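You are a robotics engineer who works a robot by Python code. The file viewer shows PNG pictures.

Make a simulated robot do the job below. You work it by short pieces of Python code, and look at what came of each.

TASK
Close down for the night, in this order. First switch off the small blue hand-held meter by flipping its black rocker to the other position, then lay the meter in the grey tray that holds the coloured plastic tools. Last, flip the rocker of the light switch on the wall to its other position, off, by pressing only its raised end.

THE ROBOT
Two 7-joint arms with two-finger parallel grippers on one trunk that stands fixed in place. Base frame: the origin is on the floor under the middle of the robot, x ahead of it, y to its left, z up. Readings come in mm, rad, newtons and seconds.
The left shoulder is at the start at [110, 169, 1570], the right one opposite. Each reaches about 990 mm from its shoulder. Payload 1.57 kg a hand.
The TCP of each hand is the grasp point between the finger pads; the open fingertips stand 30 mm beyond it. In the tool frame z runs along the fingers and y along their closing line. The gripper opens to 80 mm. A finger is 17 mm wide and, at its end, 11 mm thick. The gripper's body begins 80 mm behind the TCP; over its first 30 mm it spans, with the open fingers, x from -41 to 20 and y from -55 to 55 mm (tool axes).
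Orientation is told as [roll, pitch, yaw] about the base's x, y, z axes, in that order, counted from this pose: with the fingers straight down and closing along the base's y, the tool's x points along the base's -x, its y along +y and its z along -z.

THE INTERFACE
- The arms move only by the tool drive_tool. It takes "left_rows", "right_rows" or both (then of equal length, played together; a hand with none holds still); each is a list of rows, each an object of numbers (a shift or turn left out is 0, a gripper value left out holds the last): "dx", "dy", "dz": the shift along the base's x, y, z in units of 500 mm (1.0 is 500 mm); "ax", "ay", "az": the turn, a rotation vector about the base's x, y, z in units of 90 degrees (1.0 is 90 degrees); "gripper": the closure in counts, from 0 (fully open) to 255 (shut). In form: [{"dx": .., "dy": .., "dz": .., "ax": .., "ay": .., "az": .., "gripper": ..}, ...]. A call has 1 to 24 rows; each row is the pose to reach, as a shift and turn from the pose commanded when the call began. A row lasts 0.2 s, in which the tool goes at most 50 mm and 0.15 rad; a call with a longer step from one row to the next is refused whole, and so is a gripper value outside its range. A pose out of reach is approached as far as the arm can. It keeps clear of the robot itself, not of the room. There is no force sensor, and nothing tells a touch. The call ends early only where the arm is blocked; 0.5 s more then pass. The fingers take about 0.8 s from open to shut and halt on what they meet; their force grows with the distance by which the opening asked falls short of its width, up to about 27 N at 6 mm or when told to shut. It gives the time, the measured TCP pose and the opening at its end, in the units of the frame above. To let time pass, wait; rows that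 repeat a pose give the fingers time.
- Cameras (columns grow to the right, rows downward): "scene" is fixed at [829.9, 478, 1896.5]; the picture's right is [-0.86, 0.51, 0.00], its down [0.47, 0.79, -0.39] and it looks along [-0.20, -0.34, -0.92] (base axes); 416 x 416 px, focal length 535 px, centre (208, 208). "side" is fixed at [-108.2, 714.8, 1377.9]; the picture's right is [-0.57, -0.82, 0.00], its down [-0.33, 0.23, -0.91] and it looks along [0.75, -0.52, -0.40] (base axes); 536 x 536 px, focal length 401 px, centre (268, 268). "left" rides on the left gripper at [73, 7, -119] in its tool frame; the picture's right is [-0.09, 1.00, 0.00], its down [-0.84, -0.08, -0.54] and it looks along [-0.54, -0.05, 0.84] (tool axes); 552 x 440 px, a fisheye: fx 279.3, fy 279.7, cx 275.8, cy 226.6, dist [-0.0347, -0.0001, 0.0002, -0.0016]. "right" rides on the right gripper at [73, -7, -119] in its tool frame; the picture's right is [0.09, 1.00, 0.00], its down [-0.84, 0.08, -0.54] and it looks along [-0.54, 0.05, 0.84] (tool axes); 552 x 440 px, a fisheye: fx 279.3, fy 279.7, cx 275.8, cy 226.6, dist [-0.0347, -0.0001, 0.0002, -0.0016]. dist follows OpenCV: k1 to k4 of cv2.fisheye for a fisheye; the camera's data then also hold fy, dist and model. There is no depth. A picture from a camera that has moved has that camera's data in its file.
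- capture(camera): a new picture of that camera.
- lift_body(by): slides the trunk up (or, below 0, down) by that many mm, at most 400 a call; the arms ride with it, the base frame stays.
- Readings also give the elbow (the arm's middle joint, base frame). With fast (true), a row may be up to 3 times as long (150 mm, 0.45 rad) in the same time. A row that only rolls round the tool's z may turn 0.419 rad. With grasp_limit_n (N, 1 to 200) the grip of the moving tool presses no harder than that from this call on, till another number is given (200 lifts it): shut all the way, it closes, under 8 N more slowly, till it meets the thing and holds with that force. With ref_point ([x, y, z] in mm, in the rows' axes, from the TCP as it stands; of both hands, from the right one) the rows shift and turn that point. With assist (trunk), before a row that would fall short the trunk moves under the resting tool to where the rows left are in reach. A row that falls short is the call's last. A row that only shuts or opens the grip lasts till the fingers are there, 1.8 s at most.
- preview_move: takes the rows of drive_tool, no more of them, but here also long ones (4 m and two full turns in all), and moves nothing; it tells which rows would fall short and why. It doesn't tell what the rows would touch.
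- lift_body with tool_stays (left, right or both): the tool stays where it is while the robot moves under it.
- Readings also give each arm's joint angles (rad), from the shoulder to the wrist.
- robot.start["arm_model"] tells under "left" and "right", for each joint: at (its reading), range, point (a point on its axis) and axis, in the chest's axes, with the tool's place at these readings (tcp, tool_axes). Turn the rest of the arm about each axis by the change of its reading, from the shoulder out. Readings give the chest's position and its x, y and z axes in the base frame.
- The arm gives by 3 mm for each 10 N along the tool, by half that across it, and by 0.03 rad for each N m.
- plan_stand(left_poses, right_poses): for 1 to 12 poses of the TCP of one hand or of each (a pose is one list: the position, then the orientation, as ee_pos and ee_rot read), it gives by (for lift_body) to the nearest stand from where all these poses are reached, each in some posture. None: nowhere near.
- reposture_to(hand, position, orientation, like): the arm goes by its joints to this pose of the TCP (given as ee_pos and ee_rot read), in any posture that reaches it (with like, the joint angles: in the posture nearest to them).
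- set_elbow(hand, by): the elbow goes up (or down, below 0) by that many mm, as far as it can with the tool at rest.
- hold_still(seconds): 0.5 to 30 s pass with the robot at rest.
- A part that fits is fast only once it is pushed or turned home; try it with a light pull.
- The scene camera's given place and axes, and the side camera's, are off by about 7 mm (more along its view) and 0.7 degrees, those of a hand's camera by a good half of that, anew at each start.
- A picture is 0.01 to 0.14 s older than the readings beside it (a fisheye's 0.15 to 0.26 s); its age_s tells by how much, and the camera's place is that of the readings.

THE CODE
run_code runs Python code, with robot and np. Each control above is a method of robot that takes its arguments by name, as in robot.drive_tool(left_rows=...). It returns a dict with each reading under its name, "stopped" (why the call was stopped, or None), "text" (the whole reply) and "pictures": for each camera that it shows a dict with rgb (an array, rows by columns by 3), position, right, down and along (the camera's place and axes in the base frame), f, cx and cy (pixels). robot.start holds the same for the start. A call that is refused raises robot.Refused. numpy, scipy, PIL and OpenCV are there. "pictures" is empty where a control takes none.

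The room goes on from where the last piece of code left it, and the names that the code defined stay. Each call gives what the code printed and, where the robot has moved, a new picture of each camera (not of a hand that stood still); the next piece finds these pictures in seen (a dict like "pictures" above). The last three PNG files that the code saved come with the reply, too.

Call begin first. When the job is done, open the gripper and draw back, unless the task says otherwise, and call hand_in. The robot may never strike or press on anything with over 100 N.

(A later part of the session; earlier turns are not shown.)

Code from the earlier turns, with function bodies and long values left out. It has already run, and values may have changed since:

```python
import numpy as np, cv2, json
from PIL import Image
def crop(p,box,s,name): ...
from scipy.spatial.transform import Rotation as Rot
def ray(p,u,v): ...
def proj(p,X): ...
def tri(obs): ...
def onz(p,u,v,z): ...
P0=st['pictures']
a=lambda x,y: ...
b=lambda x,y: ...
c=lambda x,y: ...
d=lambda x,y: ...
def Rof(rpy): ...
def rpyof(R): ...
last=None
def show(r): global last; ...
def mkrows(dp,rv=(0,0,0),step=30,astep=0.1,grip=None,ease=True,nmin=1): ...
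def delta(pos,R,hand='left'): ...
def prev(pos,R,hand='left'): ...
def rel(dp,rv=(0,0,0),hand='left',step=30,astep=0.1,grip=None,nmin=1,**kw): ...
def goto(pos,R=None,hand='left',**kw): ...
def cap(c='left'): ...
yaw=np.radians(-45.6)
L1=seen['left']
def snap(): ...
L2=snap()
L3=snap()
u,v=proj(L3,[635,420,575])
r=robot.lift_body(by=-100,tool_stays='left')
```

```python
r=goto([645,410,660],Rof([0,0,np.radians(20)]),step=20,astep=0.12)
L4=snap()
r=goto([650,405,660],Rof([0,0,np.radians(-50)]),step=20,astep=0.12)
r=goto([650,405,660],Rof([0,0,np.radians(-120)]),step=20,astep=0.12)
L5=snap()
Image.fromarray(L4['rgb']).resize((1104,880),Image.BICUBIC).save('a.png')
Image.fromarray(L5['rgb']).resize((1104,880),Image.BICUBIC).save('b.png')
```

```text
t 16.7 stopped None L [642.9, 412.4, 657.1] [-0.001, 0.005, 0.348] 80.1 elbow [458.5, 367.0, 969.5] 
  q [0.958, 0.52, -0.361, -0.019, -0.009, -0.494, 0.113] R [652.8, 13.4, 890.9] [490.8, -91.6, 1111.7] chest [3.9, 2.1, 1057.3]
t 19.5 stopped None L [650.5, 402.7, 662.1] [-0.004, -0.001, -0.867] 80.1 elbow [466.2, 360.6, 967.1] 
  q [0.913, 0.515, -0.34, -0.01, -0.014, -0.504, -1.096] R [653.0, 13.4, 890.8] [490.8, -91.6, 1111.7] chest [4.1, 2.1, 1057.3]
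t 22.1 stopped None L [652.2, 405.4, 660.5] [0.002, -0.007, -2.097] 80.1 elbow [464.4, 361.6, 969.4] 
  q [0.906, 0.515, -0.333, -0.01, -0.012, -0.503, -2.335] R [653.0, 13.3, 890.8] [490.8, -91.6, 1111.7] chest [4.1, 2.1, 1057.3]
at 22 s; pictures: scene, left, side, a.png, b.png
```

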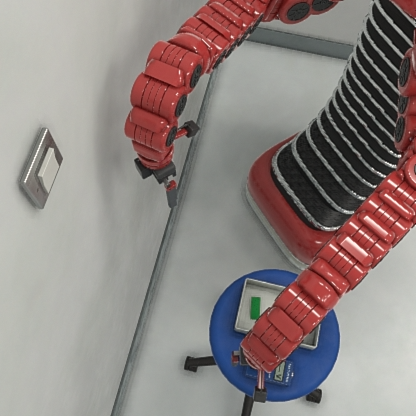

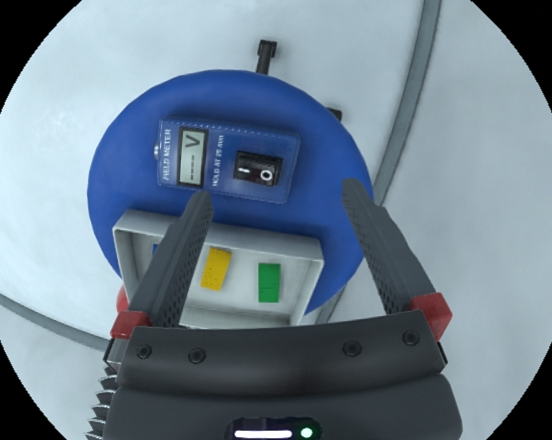

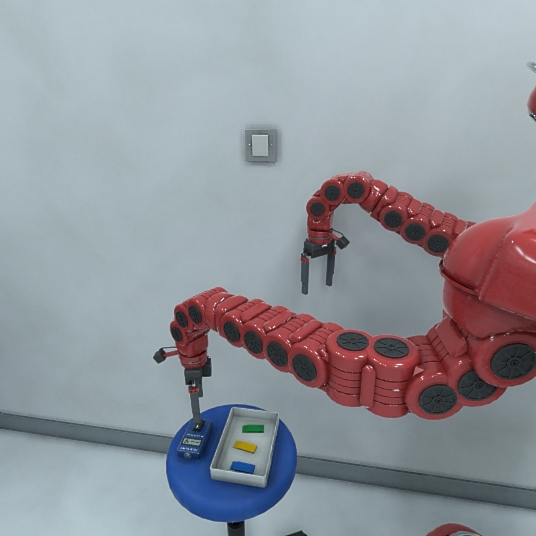

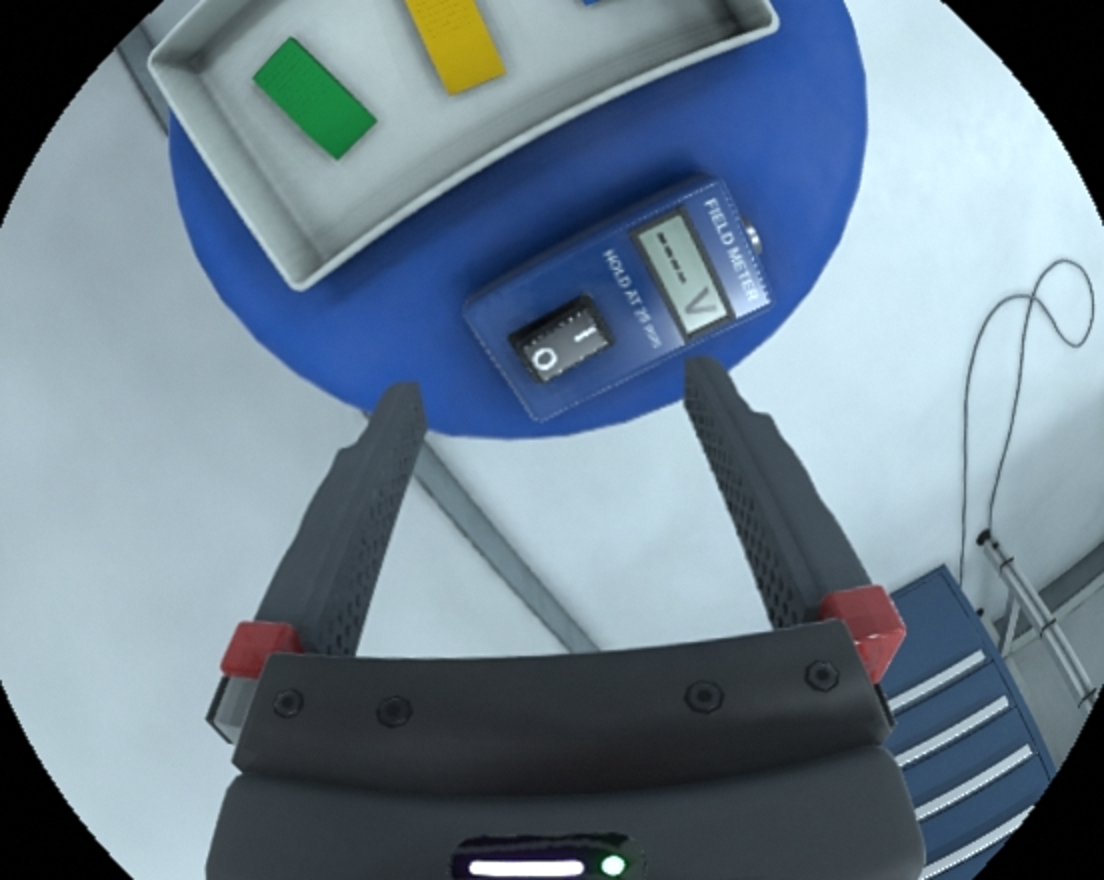

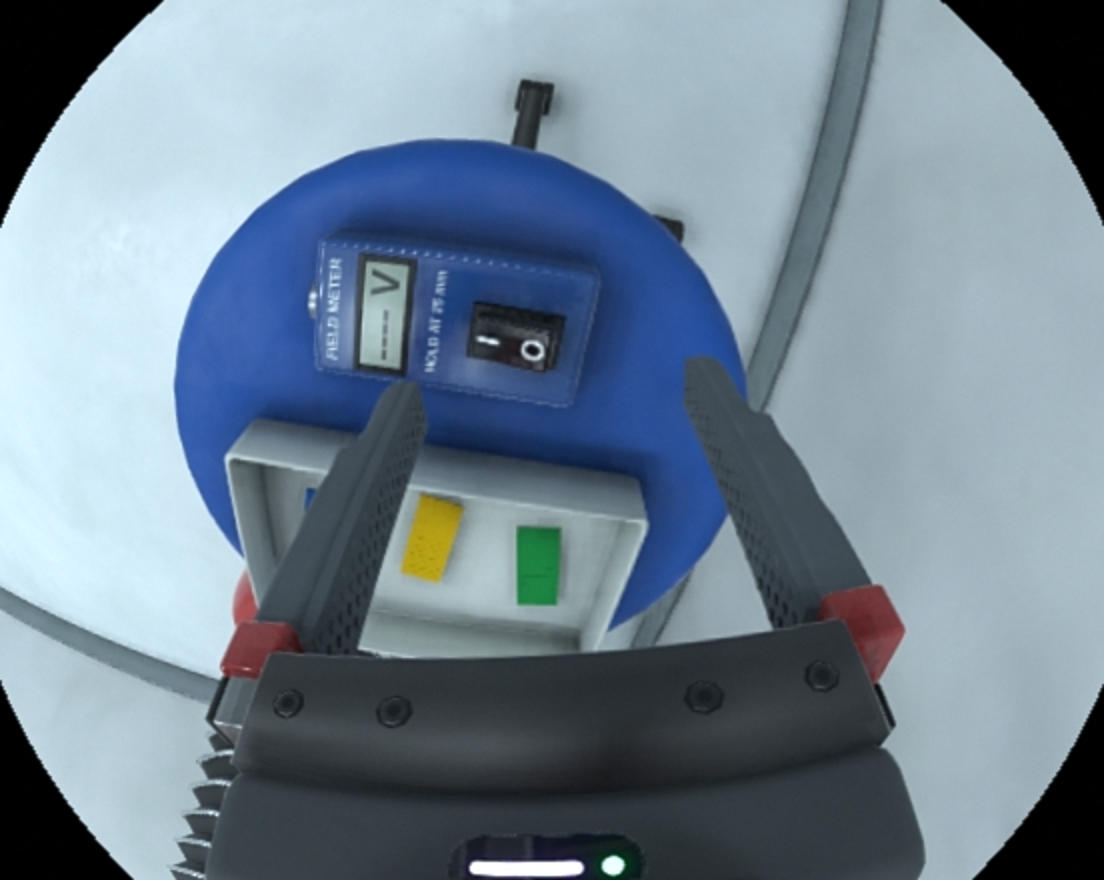

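```python
crop(L4,(225,80,395,220),6,'a.png')
crop(L5,(145,105,315,215),6,'b.png')
crop(L3,(150,0,470,200),3.5,'c.png')
```

```text
at 22 s; pictures: a.png, b.png, c.png
```

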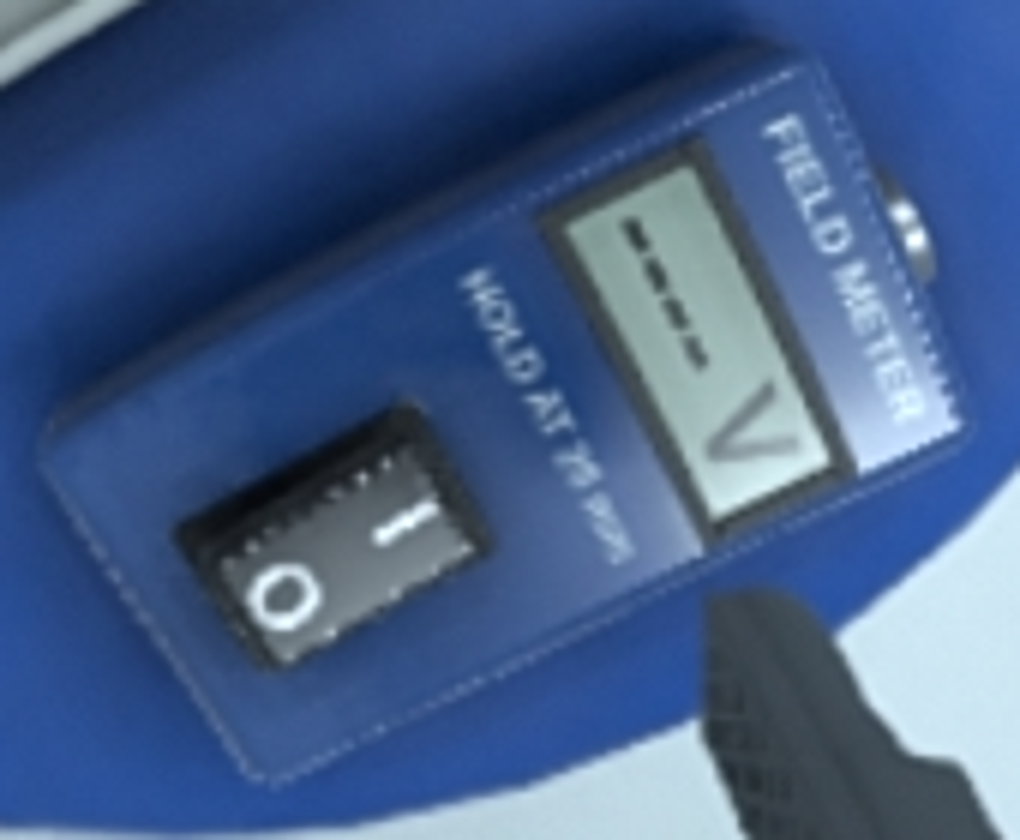

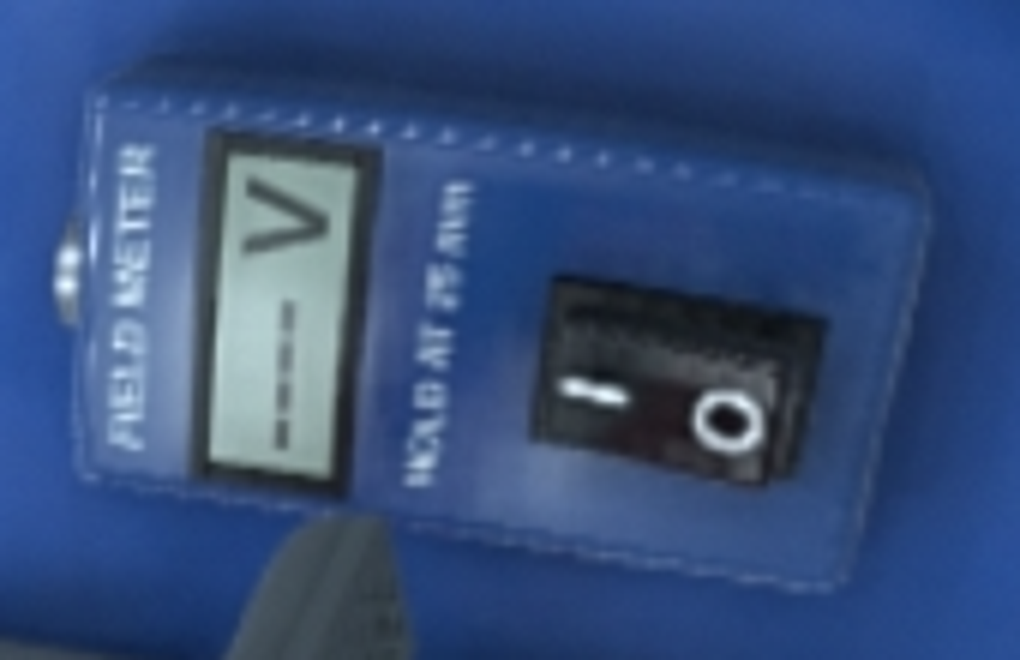

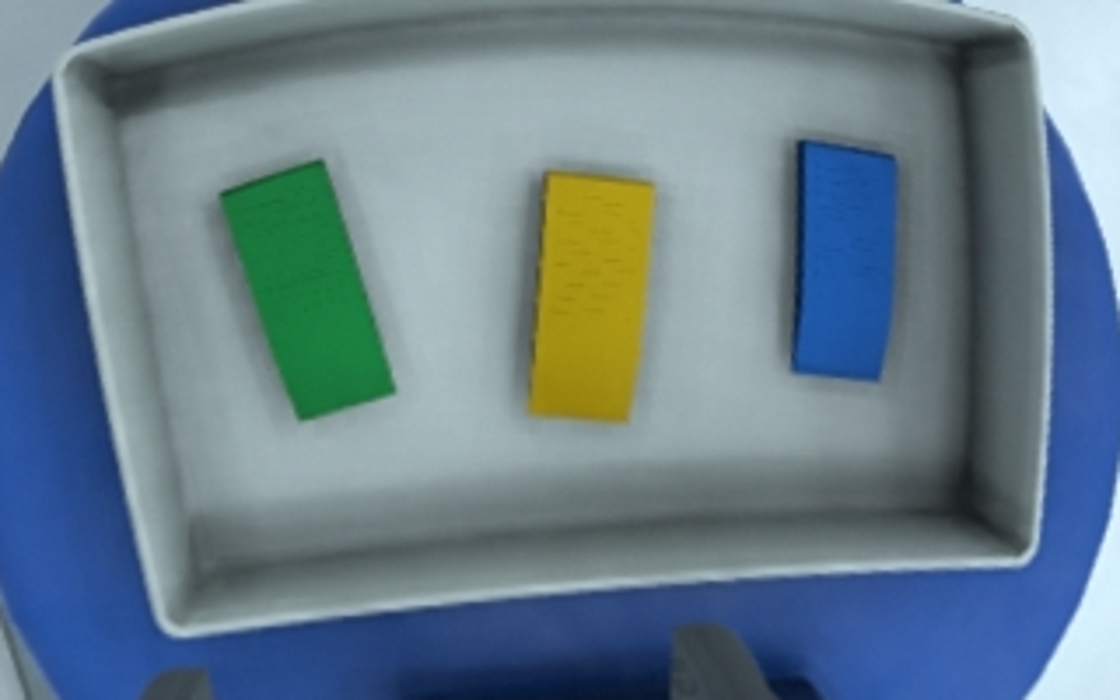

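```python
from scipy.optimize import least_squares
def cv(x0,y0,s,d): return {k:(x0+v[0]/s-.5,y0+v[1]/s-.5) for k,v in d.items()}
ob={}
ob[1]=cv(80,10,4,dict(O=(780,506),I=(773,440),dTL=(669,262),dTR=(842,245),dBR=(847,308),dBL=(677,322),tND=(440,70),tFD=(52,212),tFW=(197,788),tNW=(555,748),
 bFD=(196,242),bND=(368,204),bNW=(372,272),bFW=(202,309),yFD=(254,408),yND=(429,396),yNW=(429,467),yFW=(258,478),gFD=(273,618),gND=(423,563),gNW=(445,626),gFW=(298,679)))
ob[2]=cv(200,30,5,dict(O=(379,683),I=(363,565),dTL=(169,226),dTR=(486,190),dBR=(498,308),dBL=(185,346)))
ob[3]={**cv(228,175,6,dict(O=(383,453),I=(498,430))),**cv(150,0,3.5,dict(tFW=(65,58),tFD=(1025,25),tND=(1028,560),tNW=(172,632),gFW=(221,193),gFD=(323,160),gND=(396,392),gNW=(301,420),yFW=(547,172),yFD=(655,183),yND=(629,422),yNW=(530,414),bFW=(803,141),bFD=(896,156),bND=(879,381),bNW=(795,371)))}
ob[4]={**cv(225,80,6,dict(O=(284,596),I=(406,524),dTL=(688,165),dTR=(832,463),dBR=(720,518),dBL=(566,227))),**cv(0,0,2,dict(gFW=(253,78),gFD=(292,38),gND=(376,121),gNW=(339,158),yNW=(451,95),yND=(506,74),tNW=(300,288),tND=(776,25),tFW=(151,62)))}
ob[5]={**cv(145,105,6,dict(O=(728,422),I=(594,391),dTL=(208,467),dTR=(229,153),dBR=(359,166),dBL=(332,478))),**cv(0,0,2,dict(tND=(228,458),tNW=(646,523),gND=(517,527),gNW=(560,528),gFW=(556,604),gFD=(519,603),yND=(421,496),yNW=(462,504),yFW=(440,581),yFD=(402,571)))}
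V={1:L1,2:L2,3:L3,4:L4,5:L5}
def corr(p,c,e=None):
    q=dict(p); A=np.array([p['right'],p['down'],p['along']]).T
    U,_,Vt=np.linalg.svd(A); A=U@Vt
    pos=np.array(p['position'])+A@c[:3]; A=A@Rot.from_rotvec(c[3:6]).as_matrix()
    if e is not None:
        pos=pos+e[:3]; A=Rot.from_rotvec(e[3:6]).as_matrix()@A
    q['position']=pos;q['right'],q['down'],q['along']=A.T; return q
names=sorted({k for o in ob.values() for k in o})
X0=np.array([tri([(V[i],*ob[i][n]) for i in ob if n in ob[i]])[0] for n in names])
def res(x):
    c=x[:6]; E=x[6:36].reshape(5,6); X=x[36:].reshape(-1,3); out=[c[:3]/3,c[3:]/0.007,(E[:,:3]/0.5).ravel(),(E[:,3:]/0.002).ravel()]
    for i in ob:
        q=corr(V[i],c,E[i-1])
        for n,uv in ob[i].items(): out.append((proj(q,X[names.index(n)])-uv)/0.5)
    return np.concatenate(out)
sol=least_squares(res,np.r_[np.zeros(36),X0.ravel()],loss='soft_l1')
C=sol.x[:6]; print('cam',C.round(4),'rms px',np.sqrt(np.mean((sol.fun[36:]*.5)**2)))
print(sol.x[6:36].reshape(5,6).round(4))
cov=np.linalg.inv(sol.jac.T@sol.jac); sd=np.sqrt(np.diag(cov)); print(sd[:6])
PT={n:sol.x[36:].reshape(-1,3)[i] for i,n in enumerate(names)}
for i,n in enumerate(names): print(n,PT[n].round(1),X0[i],sd[36+3*i:39+3*i].round(1))
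for q in (L5,corr(L5,C)):
  for s in (-1,1):
    print([proj(q,L5['tcp']+L5['R']@np.array([x,s*40,30])).round(1) for x in (8.5,0,-8.5)])
crop(L5,(160,165,400,245),5,'a.png')
```

```text
cam [-4.6200e-02 -3.2847e+00 -1.5998e+00 -1.1000e-03  4.1000e-03  2.8000e-03] rms px 0.3286024422083616
[[ 4.530e-01  2.180e-02 -3.870e-02  5.000e-04 -5.000e-04 -1.000e-03]
 [ 9.370e-02 -2.443e-01  9.140e-02 -8.000e-04 -3.000e-04  0.000e+00]
 [ 2.490e-02  5.900e-02 -4.839e-01  5.000e-04 -3.000e-04 -1.600e-03]
 [-5.563e-01 -1.242e-01  1.607e-01 -8.000e-04  1.400e-03  2.000e-04]
 [-8.190e-02  3.039e-01  1.497e-01 -2.000e-04 -1.000e-04  1.690e-02]]
[1.02927330e+00 2.44554994e+00 3.33775070e+00 3.03943835e-03
 4.61311171e-03 6.15630938e-03]
I [632.8 420.4 587.2] [632.8 419.1 594.8] [0.5 0.6 4.5]
O [644.8 408.4 590. ] [644.3 407.5 597.7] [0.5 0.5 4.5]
bFD [451.5 368.8 562.6] [457.3 367.4 571.9] [1.9 1.5 4.9]
bFW [466.1 351.5 561.1] [471.4 350.8 571.3] [1.7 1.4 4.8]
bND [494.7 405.4 558.3] [498.7 402.9 567.2] [1.4 1.3 4.8]
bNW [508.5 388.6 557.2] [512.  386.7 566.6] [1.3 1.1 4.8]
dBL [593.6 429.3 578.8] [595.1 428.2 588.7] [0.7 0.7 4.6]
dBR [624.5 460.3 578. ] [624.9 457.8 587.8] [0.7 0.8 4.7]
dTL [581.3 441.5 579.5] [583.4 439.9 589.2] [0.9 0.8 4.6]
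dTR [612.3 472.5 578.1] [613.4 469.5 587.4] [0.8 1.  4.7]
gFD [539.9 277.  560.8] [542.8 281.2 570.7] [1.3 1.4 4.7]
gFW [558.1 263.5 561.7] [560.2 268.6 572. ] [1.2 1.4 4.7]
gND [573.2 322.3 558.5] [575.  324.6 567.9] [0.9 0.9 4.7]
gNW [590.8 309.3 558.4] [591.8 312.1 568.2] [0.9 1.  4.7]
tFD [409.7 361.1 588. ] [416.7 360.1 596.1] [2.2 1.8 4.7]
tFW [548.8 222.9 587.2] [552.2 227.3 595.6] [1.5 2.1 4.9]
tND [499.6 450.8 589.2] [503.2 449.5 594.7] [1.5 1.3 4.5]
tNW [638.  312.4 589.3] [637.5 314.9 598.2] [0.8 0.9 4.5]
yFD [499.1 334.4 560.9] [501.9 335.7 568.5] [1.4 1.2 4.7]
yFW [512.7 315.7 560.6] [515.  317.7 568.6] [1.4 1.2 4.7]
yND [545.5 367.3 559.2] [548.3 367.9 567.6] [1.  0.9 4.7]
yNW [558.4 349.  557.3] [560.5 350.4 566. ] [0.9 0.9 4.7]
[array([212.1, 186. ]), array([214.8, 198.5]), array([217.4, 210.6])]
[array([346.4, 174.9]), array([346.1, 187.9]), array([345.7, 200.3])]
[array([211.4, 191.6]), array([214.1, 204. ]), array([216.8, 215.8])]
[array([344.7, 180.3]), array([344.4, 193.1]), array([344. , 205.4])]
at 22 s; pictures: a.png
```

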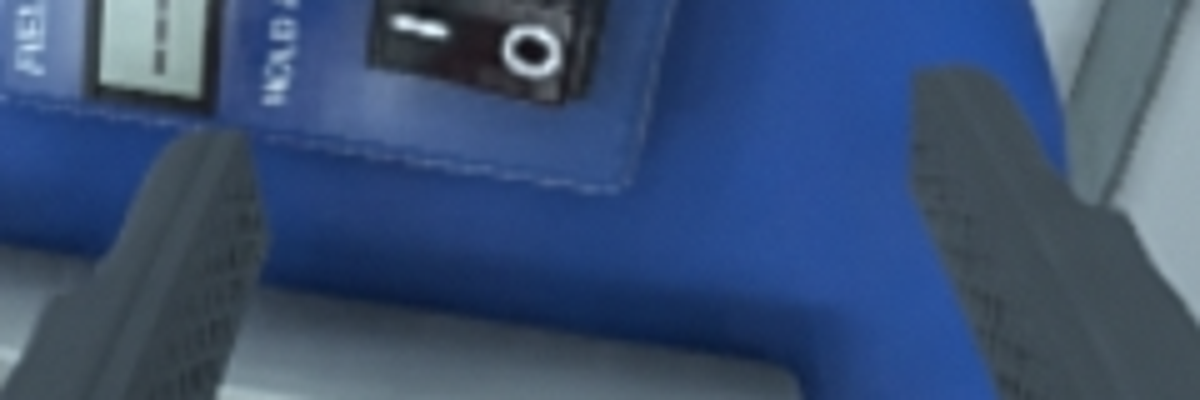

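```python
fo=[((8.5,-40,30),(208.1,190.5)),((-8.5,-40,30),(213.1,213.5)),((8.5,40,30),(342.1,178.9)),((-8.5,40,30),(341.9,202.5))]
def res2(x):
    o=res(x); q=corr(L5,x[:6])
    o[6+15+14]*=0.2
    return np.r_[o,np.concatenate([(proj(q,L5['tcp']+L5['R']@np.array(a))-b)/1.0 for a,b in fo])]
sol=least_squares(res2,sol.x,loss='soft_l1')
C=sol.x[:6]; print('cam',C.round(4), sol.fun[-8:].round(1))
cov=np.linalg.inv(sol.jac.T@sol.jac); sd=np.sqrt(np.diag(cov))
PT={n:sol.x[36:].reshape(-1,3)[i] for i,n in enumerate(names)}
for i,n in enumerate(names): print(n,PT[n].round(1),sd[36+3*i:39+3*i].round(1))
e=np.array([.7071,-.7071,0]); w=np.array([.7071,.7071,0])
piv=(PT['O']+PT['I'])/2
RM=Rof([0,0,np.radians(-45)])
pp=piv+13*e
r=goto([pp[0],pp[1],660],RM,step=20,astep=0.1,grip=255)
r=goto([pp[0],pp[1],642],RM,step=6)
r=robot.hold_still(seconds=0.5); show(r)
L6=snap()
crop(L6,(200,80,360,240),6,'a.png')
```

```text
cam [ 1.4515e+00 -2.0580e+00 -2.6695e+00 -8.0000e-04  9.0000e-04  5.7000e-03] [ 2.2 -0.3  2.6  0.7  0.4 -0.5  0.2  0.9]
I [633.4 421.  589.1] [0.6 0.5 1.4]
O [645.4 409.  591.8] [0.5 0.5 1.3]
bFD [452.1 370.1 564.4] [1.6 1.4 2.2]
bFW [466.5 352.8 562.9] [1.5 1.3 2. ]
bND [495.4 406.5 560.1] [1.2 1.1 1.9]
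bNW [509.  389.7 559. ] [1.1 1.  1.8]
dBL [594.3 430.  580.7] [0.7 0.7 1.5]
dBR [625.2 460.8 580. ] [0.7 0.7 1.6]
dTL [582.  442.2 581.4] [0.8 0.7 1.5]
dTR [613.1 473.  580.1] [0.8 0.7 1.5]
gFD [540.  277.9 562.3] [1.2 1.2 1.9]
gFW [558.1 264.3 563.1] [1.1 1.3 1.9]
gND [573.5 323.1 560.1] [0.9 0.9 1.7]
gNW [591.1 310.  559.9] [0.9 1.  1.7]
tFD [410.3 362.6 589.8] [1.9 1.6 2. ]
tFW [548.6 223.8 588.9] [1.3 1.9 2.4]
tND [500.5 451.8 591.2] [1.2 1.1 1.4]
tNW [638.3 313.  590.8] [0.8 0.9 1.4]
yFD [499.5 335.4 562.7] [1.2 1.1 1.7]
yFW [513.  316.8 562.3] [1.2 1.1 1.8]
yND [546.  368.2 561. ] [1.  0.9 1.7]
yNW [558.8 349.9 559. ] [0.9 0.8 1.8]
t 25.4 stopped None L [647.4, 406.1, 660.3] [0.006, 0.006, -0.787] 0.1 elbow [463.4, 363.3, 981.0] 
  q [0.935, 0.565, -0.363, -0.065, 0.079, -0.469, -1.012] R [653.1, 13.4, 891.0] [487.2, -89.3, 1108.5] chest [3.5, 1.3, 1040.3]
t 26.7 stopped None L [648.7, 405.5, 640.8] [-0.006, 0.005, -0.786] 0.1 elbow [472.1, 359.4, 961.7] 
  q [0.883, 0.541, -0.323, -0.051, 0.031, -0.471, -1.028] R [653.1, 13.2, 890.8] [487.2, -89.3, 1108.5] chest [3.5, 1.4, 1040.3]
t 27.2 stopped None L [648.6, 405.5, 640.6] [-0.006, 0.005, -0.786] 0.1 elbow [472.1, 359.4, 961.7] 
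  q [0.885, 0.541, -0.325, -0.051, 0.031, -0.471, -1.028] R [653.0, 13.2, 890.8] [487.2, -89.3, 1108.5] chest [3.5, 1.4, 1040.3]
at 27 s; pictures: scene, left, side, a.png
```

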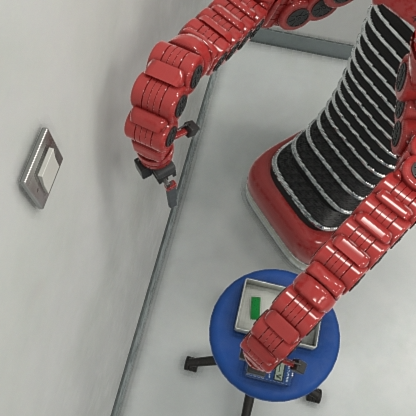

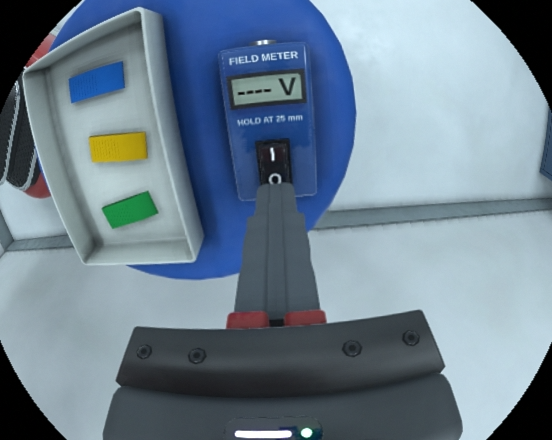

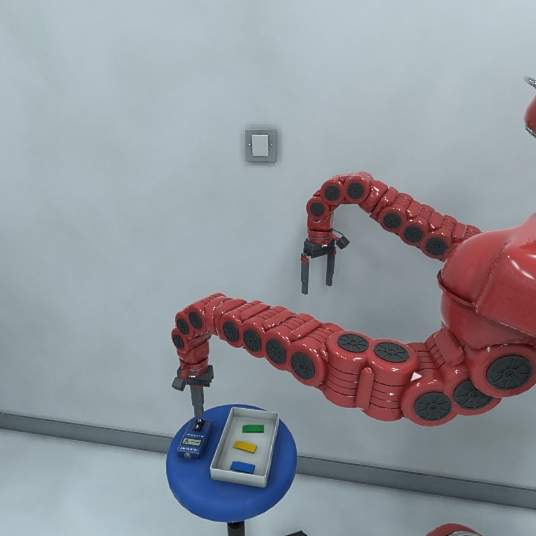

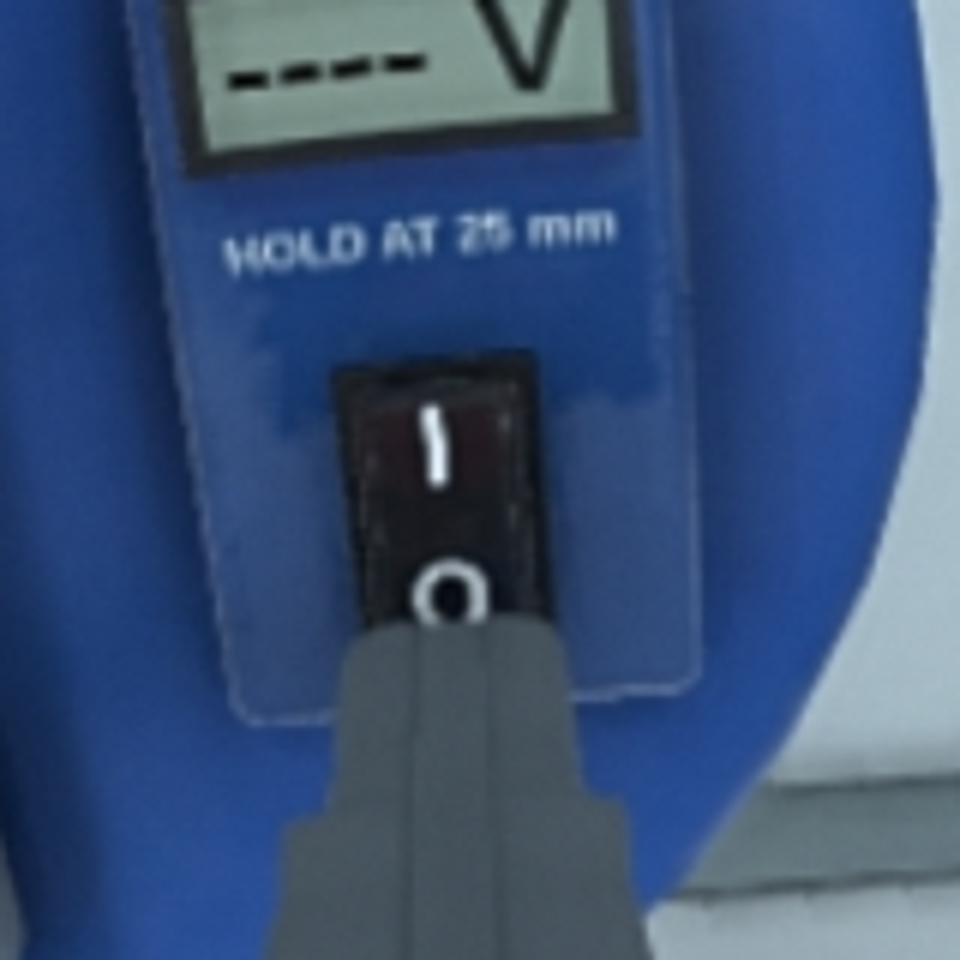

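```python
q=corr(L6,C)
print('pred O,I',[(proj(q,PT[n])+.5-[200,80])*6 for n in 'OI'])
print('pred tip edge',(proj(q,L6['tcp']+L6['R']@np.array([8.5,0,30]))+.5-[200,80])*6)
r=rel([0,0,-15],step=4)
L7=snap()
q=corr(L7,C)
print('pred O,I',[(proj(q,PT[n])+.5-[200,80])*6 for n in 'OI'])
crop(L7,(200,80,360,240),6,'a.png')
crop(cap('side'),(170,390,230,470),12,'b.png')
```

```text
pred O,I [array([442.76283323, 595.78380343]), array([427.44072707, 443.05688968])]
pred tip edge [433.15602598 633.61734176]
t 28.8 stopped None L [648.7, 405.0, 627.1] [-0.006, 0.004, -0.786] 0.1 elbow [469.3, 359.9, 949.3] 
  q [0.878, 0.531, -0.319, -0.044, 0.014, -0.473, -1.03] R [653.0, 13.1, 890.9] [489.3, -89.3, 1103.9] chest [3.5, 1.7, 1033.8]
pred O,I [array([435.33743646, 635.90298377]), array([418.70940951, 471.68662834])]
at 29 s; pictures: scene, left, side, a.png, b.png
```

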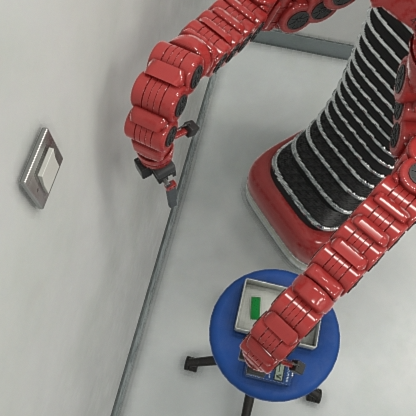

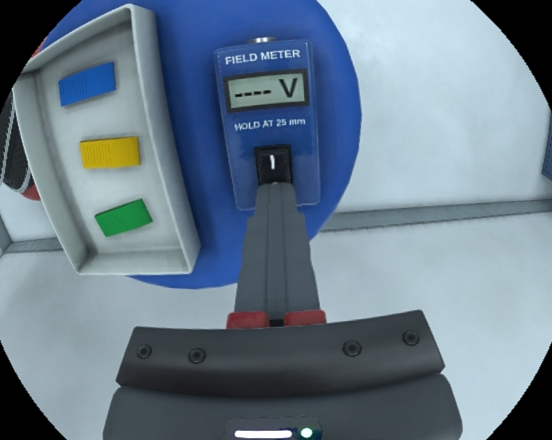

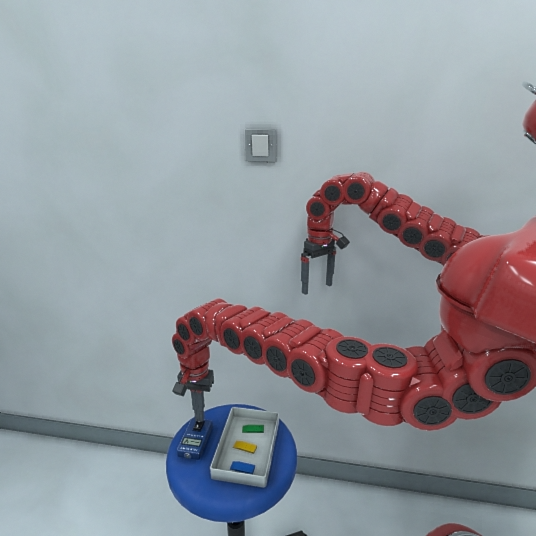

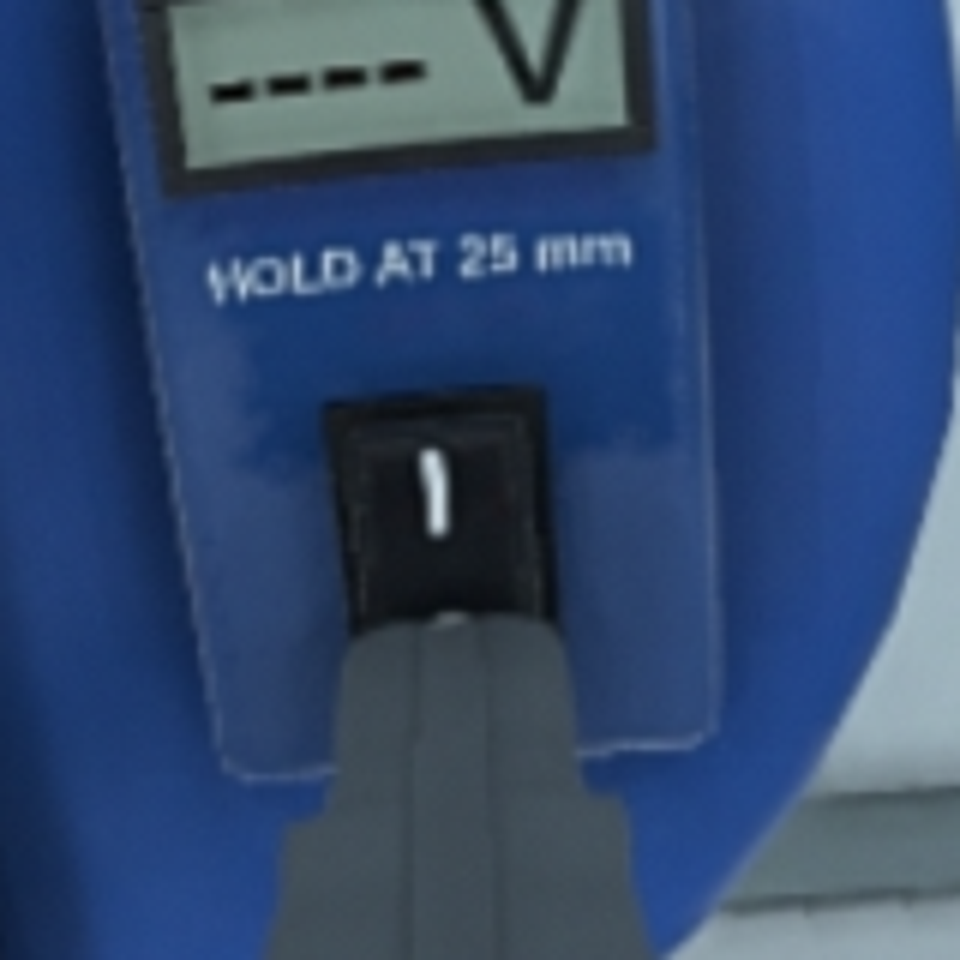

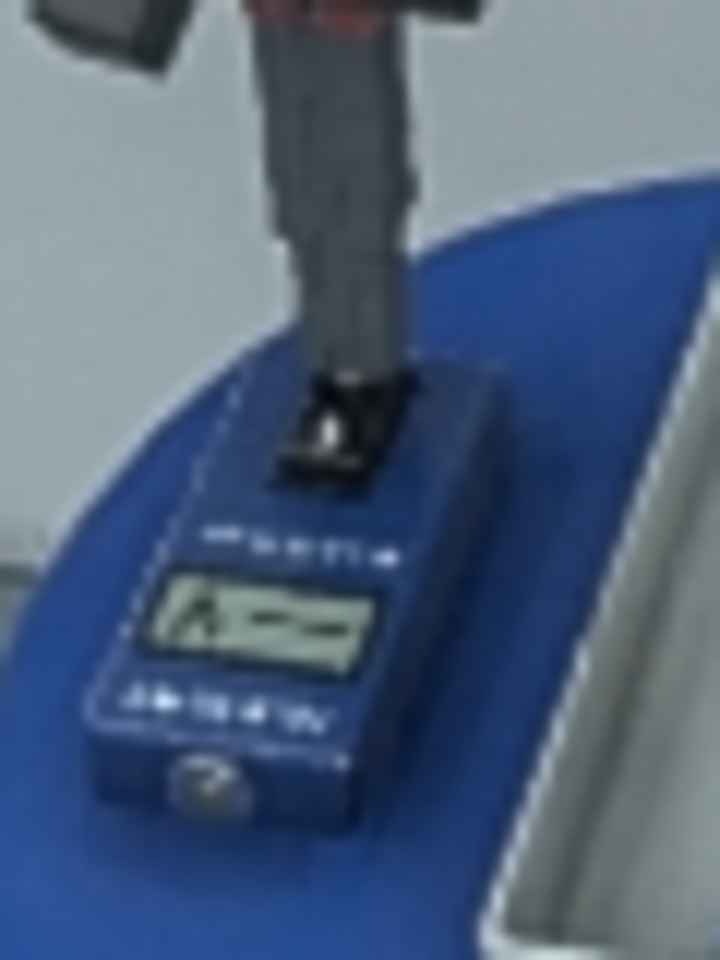

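```python
ims=[]
def tile(ims,name,box=(235,125,315,205),s=5):
    T=[np.array(Image.fromarray(p['rgb']).crop(box).resize((int((box[2]-box[0])*s),int((box[3]-box[1])*s)),Image.BICUBIC)) for p in ims]
    T=[(255*(t/255.)**0.6).astype(np.uint8) for t in T]
    Image.fromarray(np.hstack(T)).save(name)
ims=[L7]
for i in range(3):
    r=rel([0,0,-2],nmin=2); ims.append(snap())
tile(ims,'a.png')
```

```text
t 29.8 stopped None L [649.0, 405.9, 625.2] [-0.006, 0.004, -0.786] 0.1 elbow [468.4, 365.5, 947.6] 
  q [0.874, 0.529, -0.316, -0.044, 0.01, -0.471, -1.031] R [653.0, 13.3, 890.8] [489.3, -89.3, 1103.9] chest [3.5, 1.7, 1033.8]
t 30.7 stopped None L [649.3, 406.0, 624.7] [-0.006, 0.005, -0.786] 0.1 elbow [468.9, 359.7, 943.3] 
  q [0.866, 0.527, -0.309, -0.04, 0.003, -0.475, -1.033] R [652.7, 13.0, 891.1] [489.3, -89.3, 1103.9] chest [3.0, 1.5, 1033.9]
t 31.4 stopped None L [648.4, 404.6, 623.9] [-0.005, 0.001, -0.784] 0.1 elbow [470.0, 361.6, 941.7] 
  q [0.867, 0.525, -0.309, -0.04, 0.003, -0.473, -1.035] R [652.7, 13.4, 889.5] [489.3, -89.3, 1103.9] chest [2.3, -0.3, 1033.1]
at 31 s; pictures: scene, side, a.png
```

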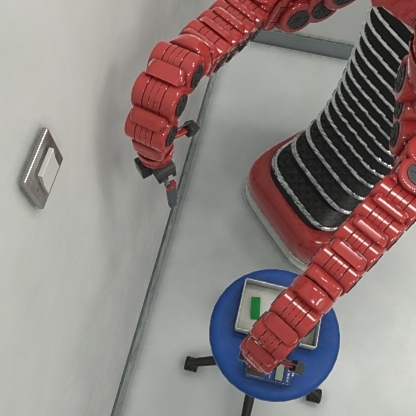

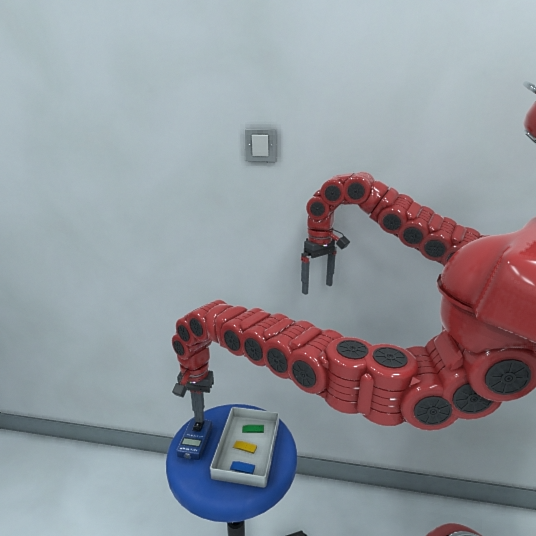

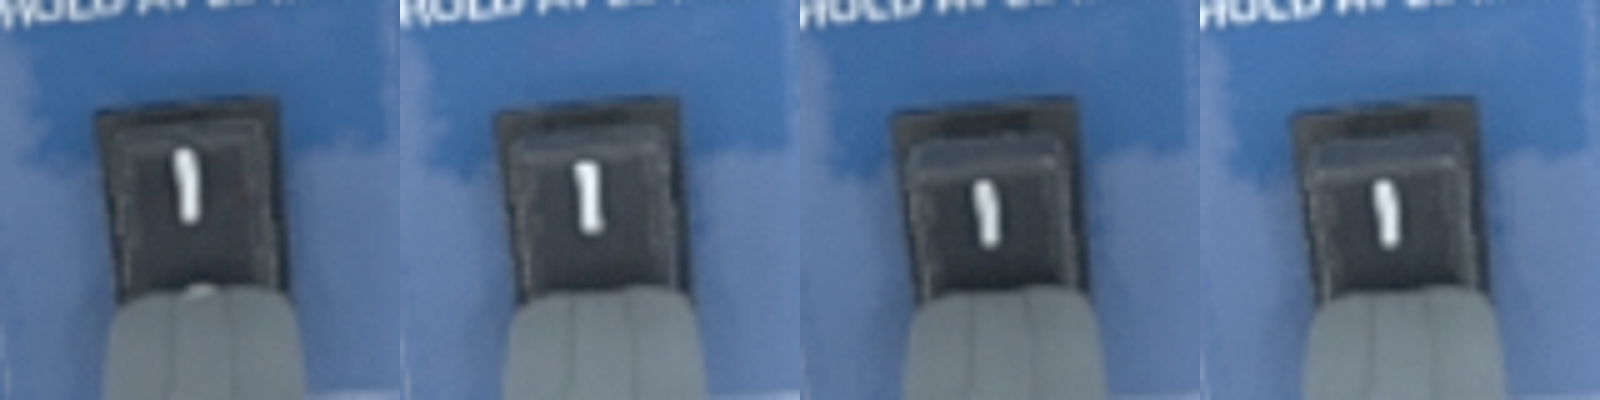

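```python
r=rel([0,0,40],step=8)
r=robot.drive_tool(left_rows=[{'gripper':0}]); show(r)
r=robot.hold_still(seconds=0.5); show(r)
L8=snap()
crop(L8,(200,30,360,220),5,'a.png')
```

```text
t 32.9 stopped None L [648.9, 405.3, 661.7] [-0.005, -0.004, -0.787] 0.1 elbow [464.9, 364.0, 977.7] 
  q [0.944, 0.562, -0.363, -0.049, 0.079, -0.485, -1.016] R [653.0, 13.3, 889.4] [489.3, -89.3, 1103.9] chest [2.5, 0.3, 1033.6]
t 34.1 stopped None L [648.2, 405.1, 661.0] [-0.007, -0.001, -0.787] 80.0 elbow [464.9, 364.0, 977.7] 
  q [0.942, 0.56, -0.361, -0.049, 0.08, -0.487, -1.016] R [653.0, 13.3, 889.3] [489.3, -89.3, 1103.9] chest [2.5, 0.3, 1033.6]
t 34.6 stopped None L [648.2, 405.1, 661.0] [-0.007, -0.003, -0.787] 80.0 elbow [464.9, 364.0, 977.7] 
  q [0.942, 0.56, -0.361, -0.049, 0.08, -0.487, -1.016] R [653.0, 13.3, 889.3] [489.3, -89.3, 1103.9] chest [2.5, 0.3, 1033.6]
at 35 s; pictures: scene, left, side, a.png
```

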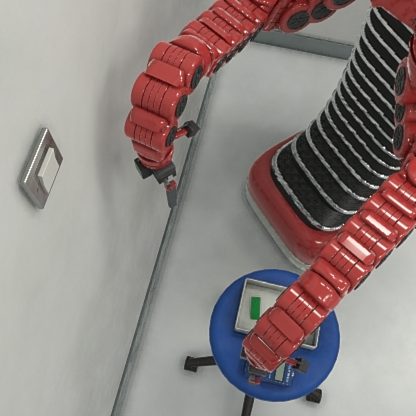

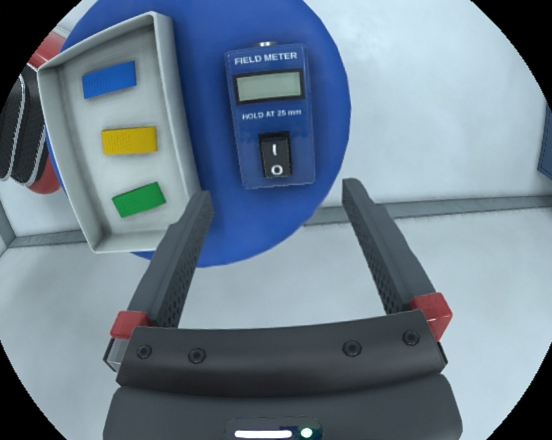

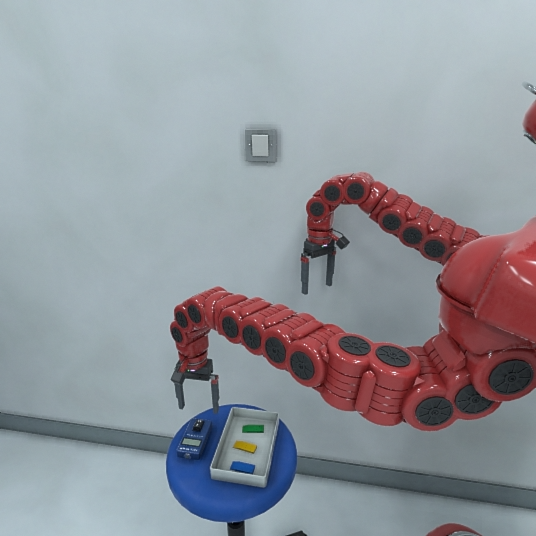

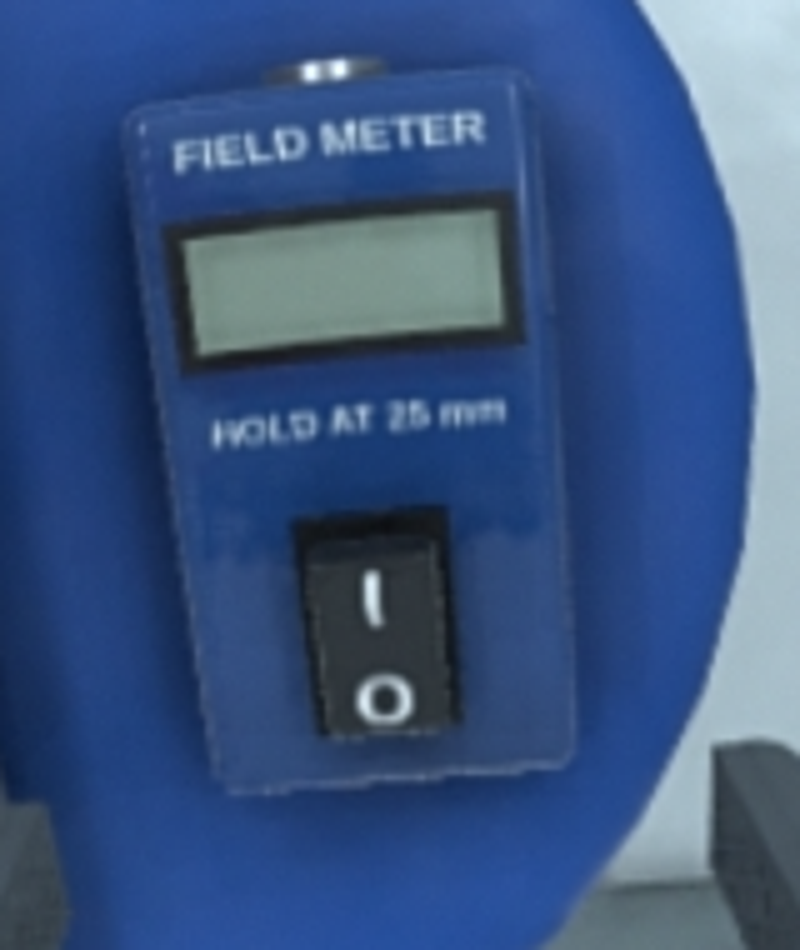

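```python
q=corr(L8,C)
ew=lambda X:np.array([X@e,X@w,X[2]]).round(1)
for n,(x,y) in dict(TL=(120,103),TR=(540,64),BR=(578,768),BL=(220,797)).items():
    print(n,ew(onz(q,200+x/5-.5,30+y/5-.5,580.5)))
for n in PT: print(n,ew(PT[n]))
# heights from the side camera
Dz=P0['side']
def vert(p,top,bot,ztop):
    X=onz(p,*top,ztop); zs=np.arange(ztop-60,ztop,.2)
    d=[np.linalg.norm(proj(p,[X[0],X[1],z])-bot) for z in zs]; return ztop-zs[np.argmin(d)],min(d)
print('meter h',vert(Dz,b(299,400)[1:],np.array(b(299,440)[1:]),572),vert(Dz,b(165,385)[1:],np.array(b(168,424)[1:]),572))
print('tray h',vert(Dz,b(697,540)[1:],np.array(b(695,610)[1:]),581),vert(Dz,b(361,490)[1:],np.array(b(368,557)[1:]),581))
print('tool h',vert(Dz,b(640,272)[1:],np.array(b(640,281)[1:]),554))
q3=corr(L3,C)
print('meter h L3',vert(q3,(228+225/6-.5,175+250/6-.5),np.array((228+222/6-.5,175+180/6-.5)),580))
crop(L8,(30,0,230,270),4,'a.png')
crop(L5,(100,190,340,340),4.5,'b.png')
```

```text
TL [ 76.8 717.4 580.5]
TR [ 77.5 775.4 580.5]
BR [186.8 774.3 580.5]
BL [186.5 717.1 580.5]
I [150.2 745.6 589.1]
O [167.2 745.5 591.8]
bFD [ 58.  581.3 564.4]
bFW [ 80.4 579.3 562.9]
bND [ 62.9 637.7 560.1]
bNW [ 84.4 635.5 559. ]
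dBL [116.2 724.3 580.7]
dBR [116.3 768.  580. ]
dTL [ 98.9 724.2 581.4]
dTR [ 99.1 768.  580.1]
gFD [185.4 578.3 562.3]
gFW [207.8 581.6 563.1]
gND [177.1 634.  560.1]
gNW [198.8 637.1 559.9]
tFD [ 33.7 546.5 589.8]
tFW [229.7 546.1 588.9]
tND [ 34.4 673.4 591.2]
tNW [230.  672.7 590.8]
yFD [116.  590.4 562.7]
yFW [138.7 586.7 562.3]
yND [125.7 646.5 561. ]
yNW [147.7 642.6 559. ]
meter h (np.float64(22.39999999999145), np.float64(0.5997132275576645)) (np.float64(21.799999999991314), np.float64(0.2769944949684815))
tray h (np.float64(37.999999999995), np.float64(0.34196572741906645)) (np.float64(36.799999999994725), np.float64(0.254464691257769))
tool h (np.float64(5.400000000003047), np.float64(0.02367817895777356))
meter h L3 (np.float64(20.399999999990996), np.float64(1.1346561122866194))
at 35 s; pictures: a.png, b.png
```

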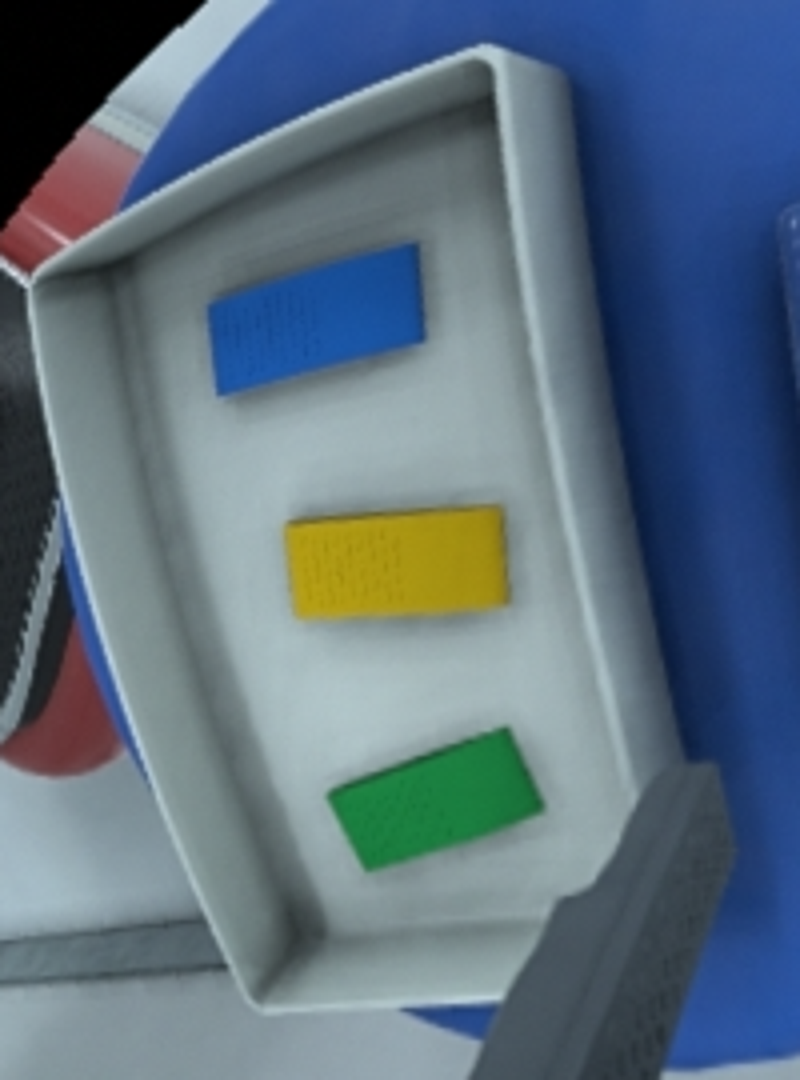

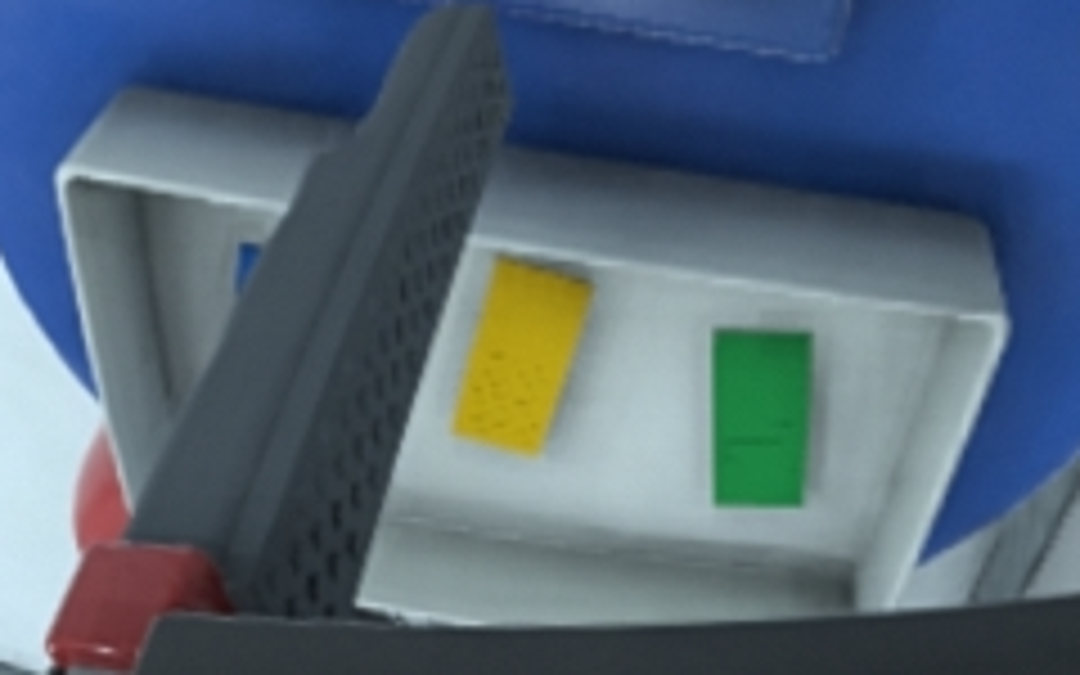

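```python
EW=lambda a,b,z:a*e+b*w+np.array([0,0,z])
r=goto(EW(131,746,640),RM,step=12)
print(ew(np.array(last['left_ee_pos'])))
A1=snap()
r=goto(EW(131,746,618),RM,step=6)
print(ew(np.array(last['left_ee_pos'])))
A2=snap()
crop(A2,(150,70,410,290),4,'a.png')
```

```text
t 35.8 stopped None L [618.1, 434.9, 639.9] [0.001, 0.0, -0.786] 80.0 elbow [436.1, 387.1, 957.4] 
  q [1.114, 0.546, -0.433, -0.047, 0.051, -0.475, -1.042] R [653.0, 13.2, 889.4] [489.3, -89.3, 1103.9] chest [2.4, 0.4, 1033.6]
[129.5 744.6 639.9]
t 37.2 stopped None L [621.7, 433.3, 616.2] [0.001, 0.0, -0.786] 80.0 elbow [445.8, 385.4, 942.4] 
  q [1.049, 0.525, -0.387, -0.047, 0.005, -0.463, -1.059] R [653.0, 13.2, 889.3] [489.3, -89.3, 1103.9] chest [2.4, 0.4, 1033.6]
[133.2 746.  616.2]
at 37 s; pictures: scene, left, side, a.png
```

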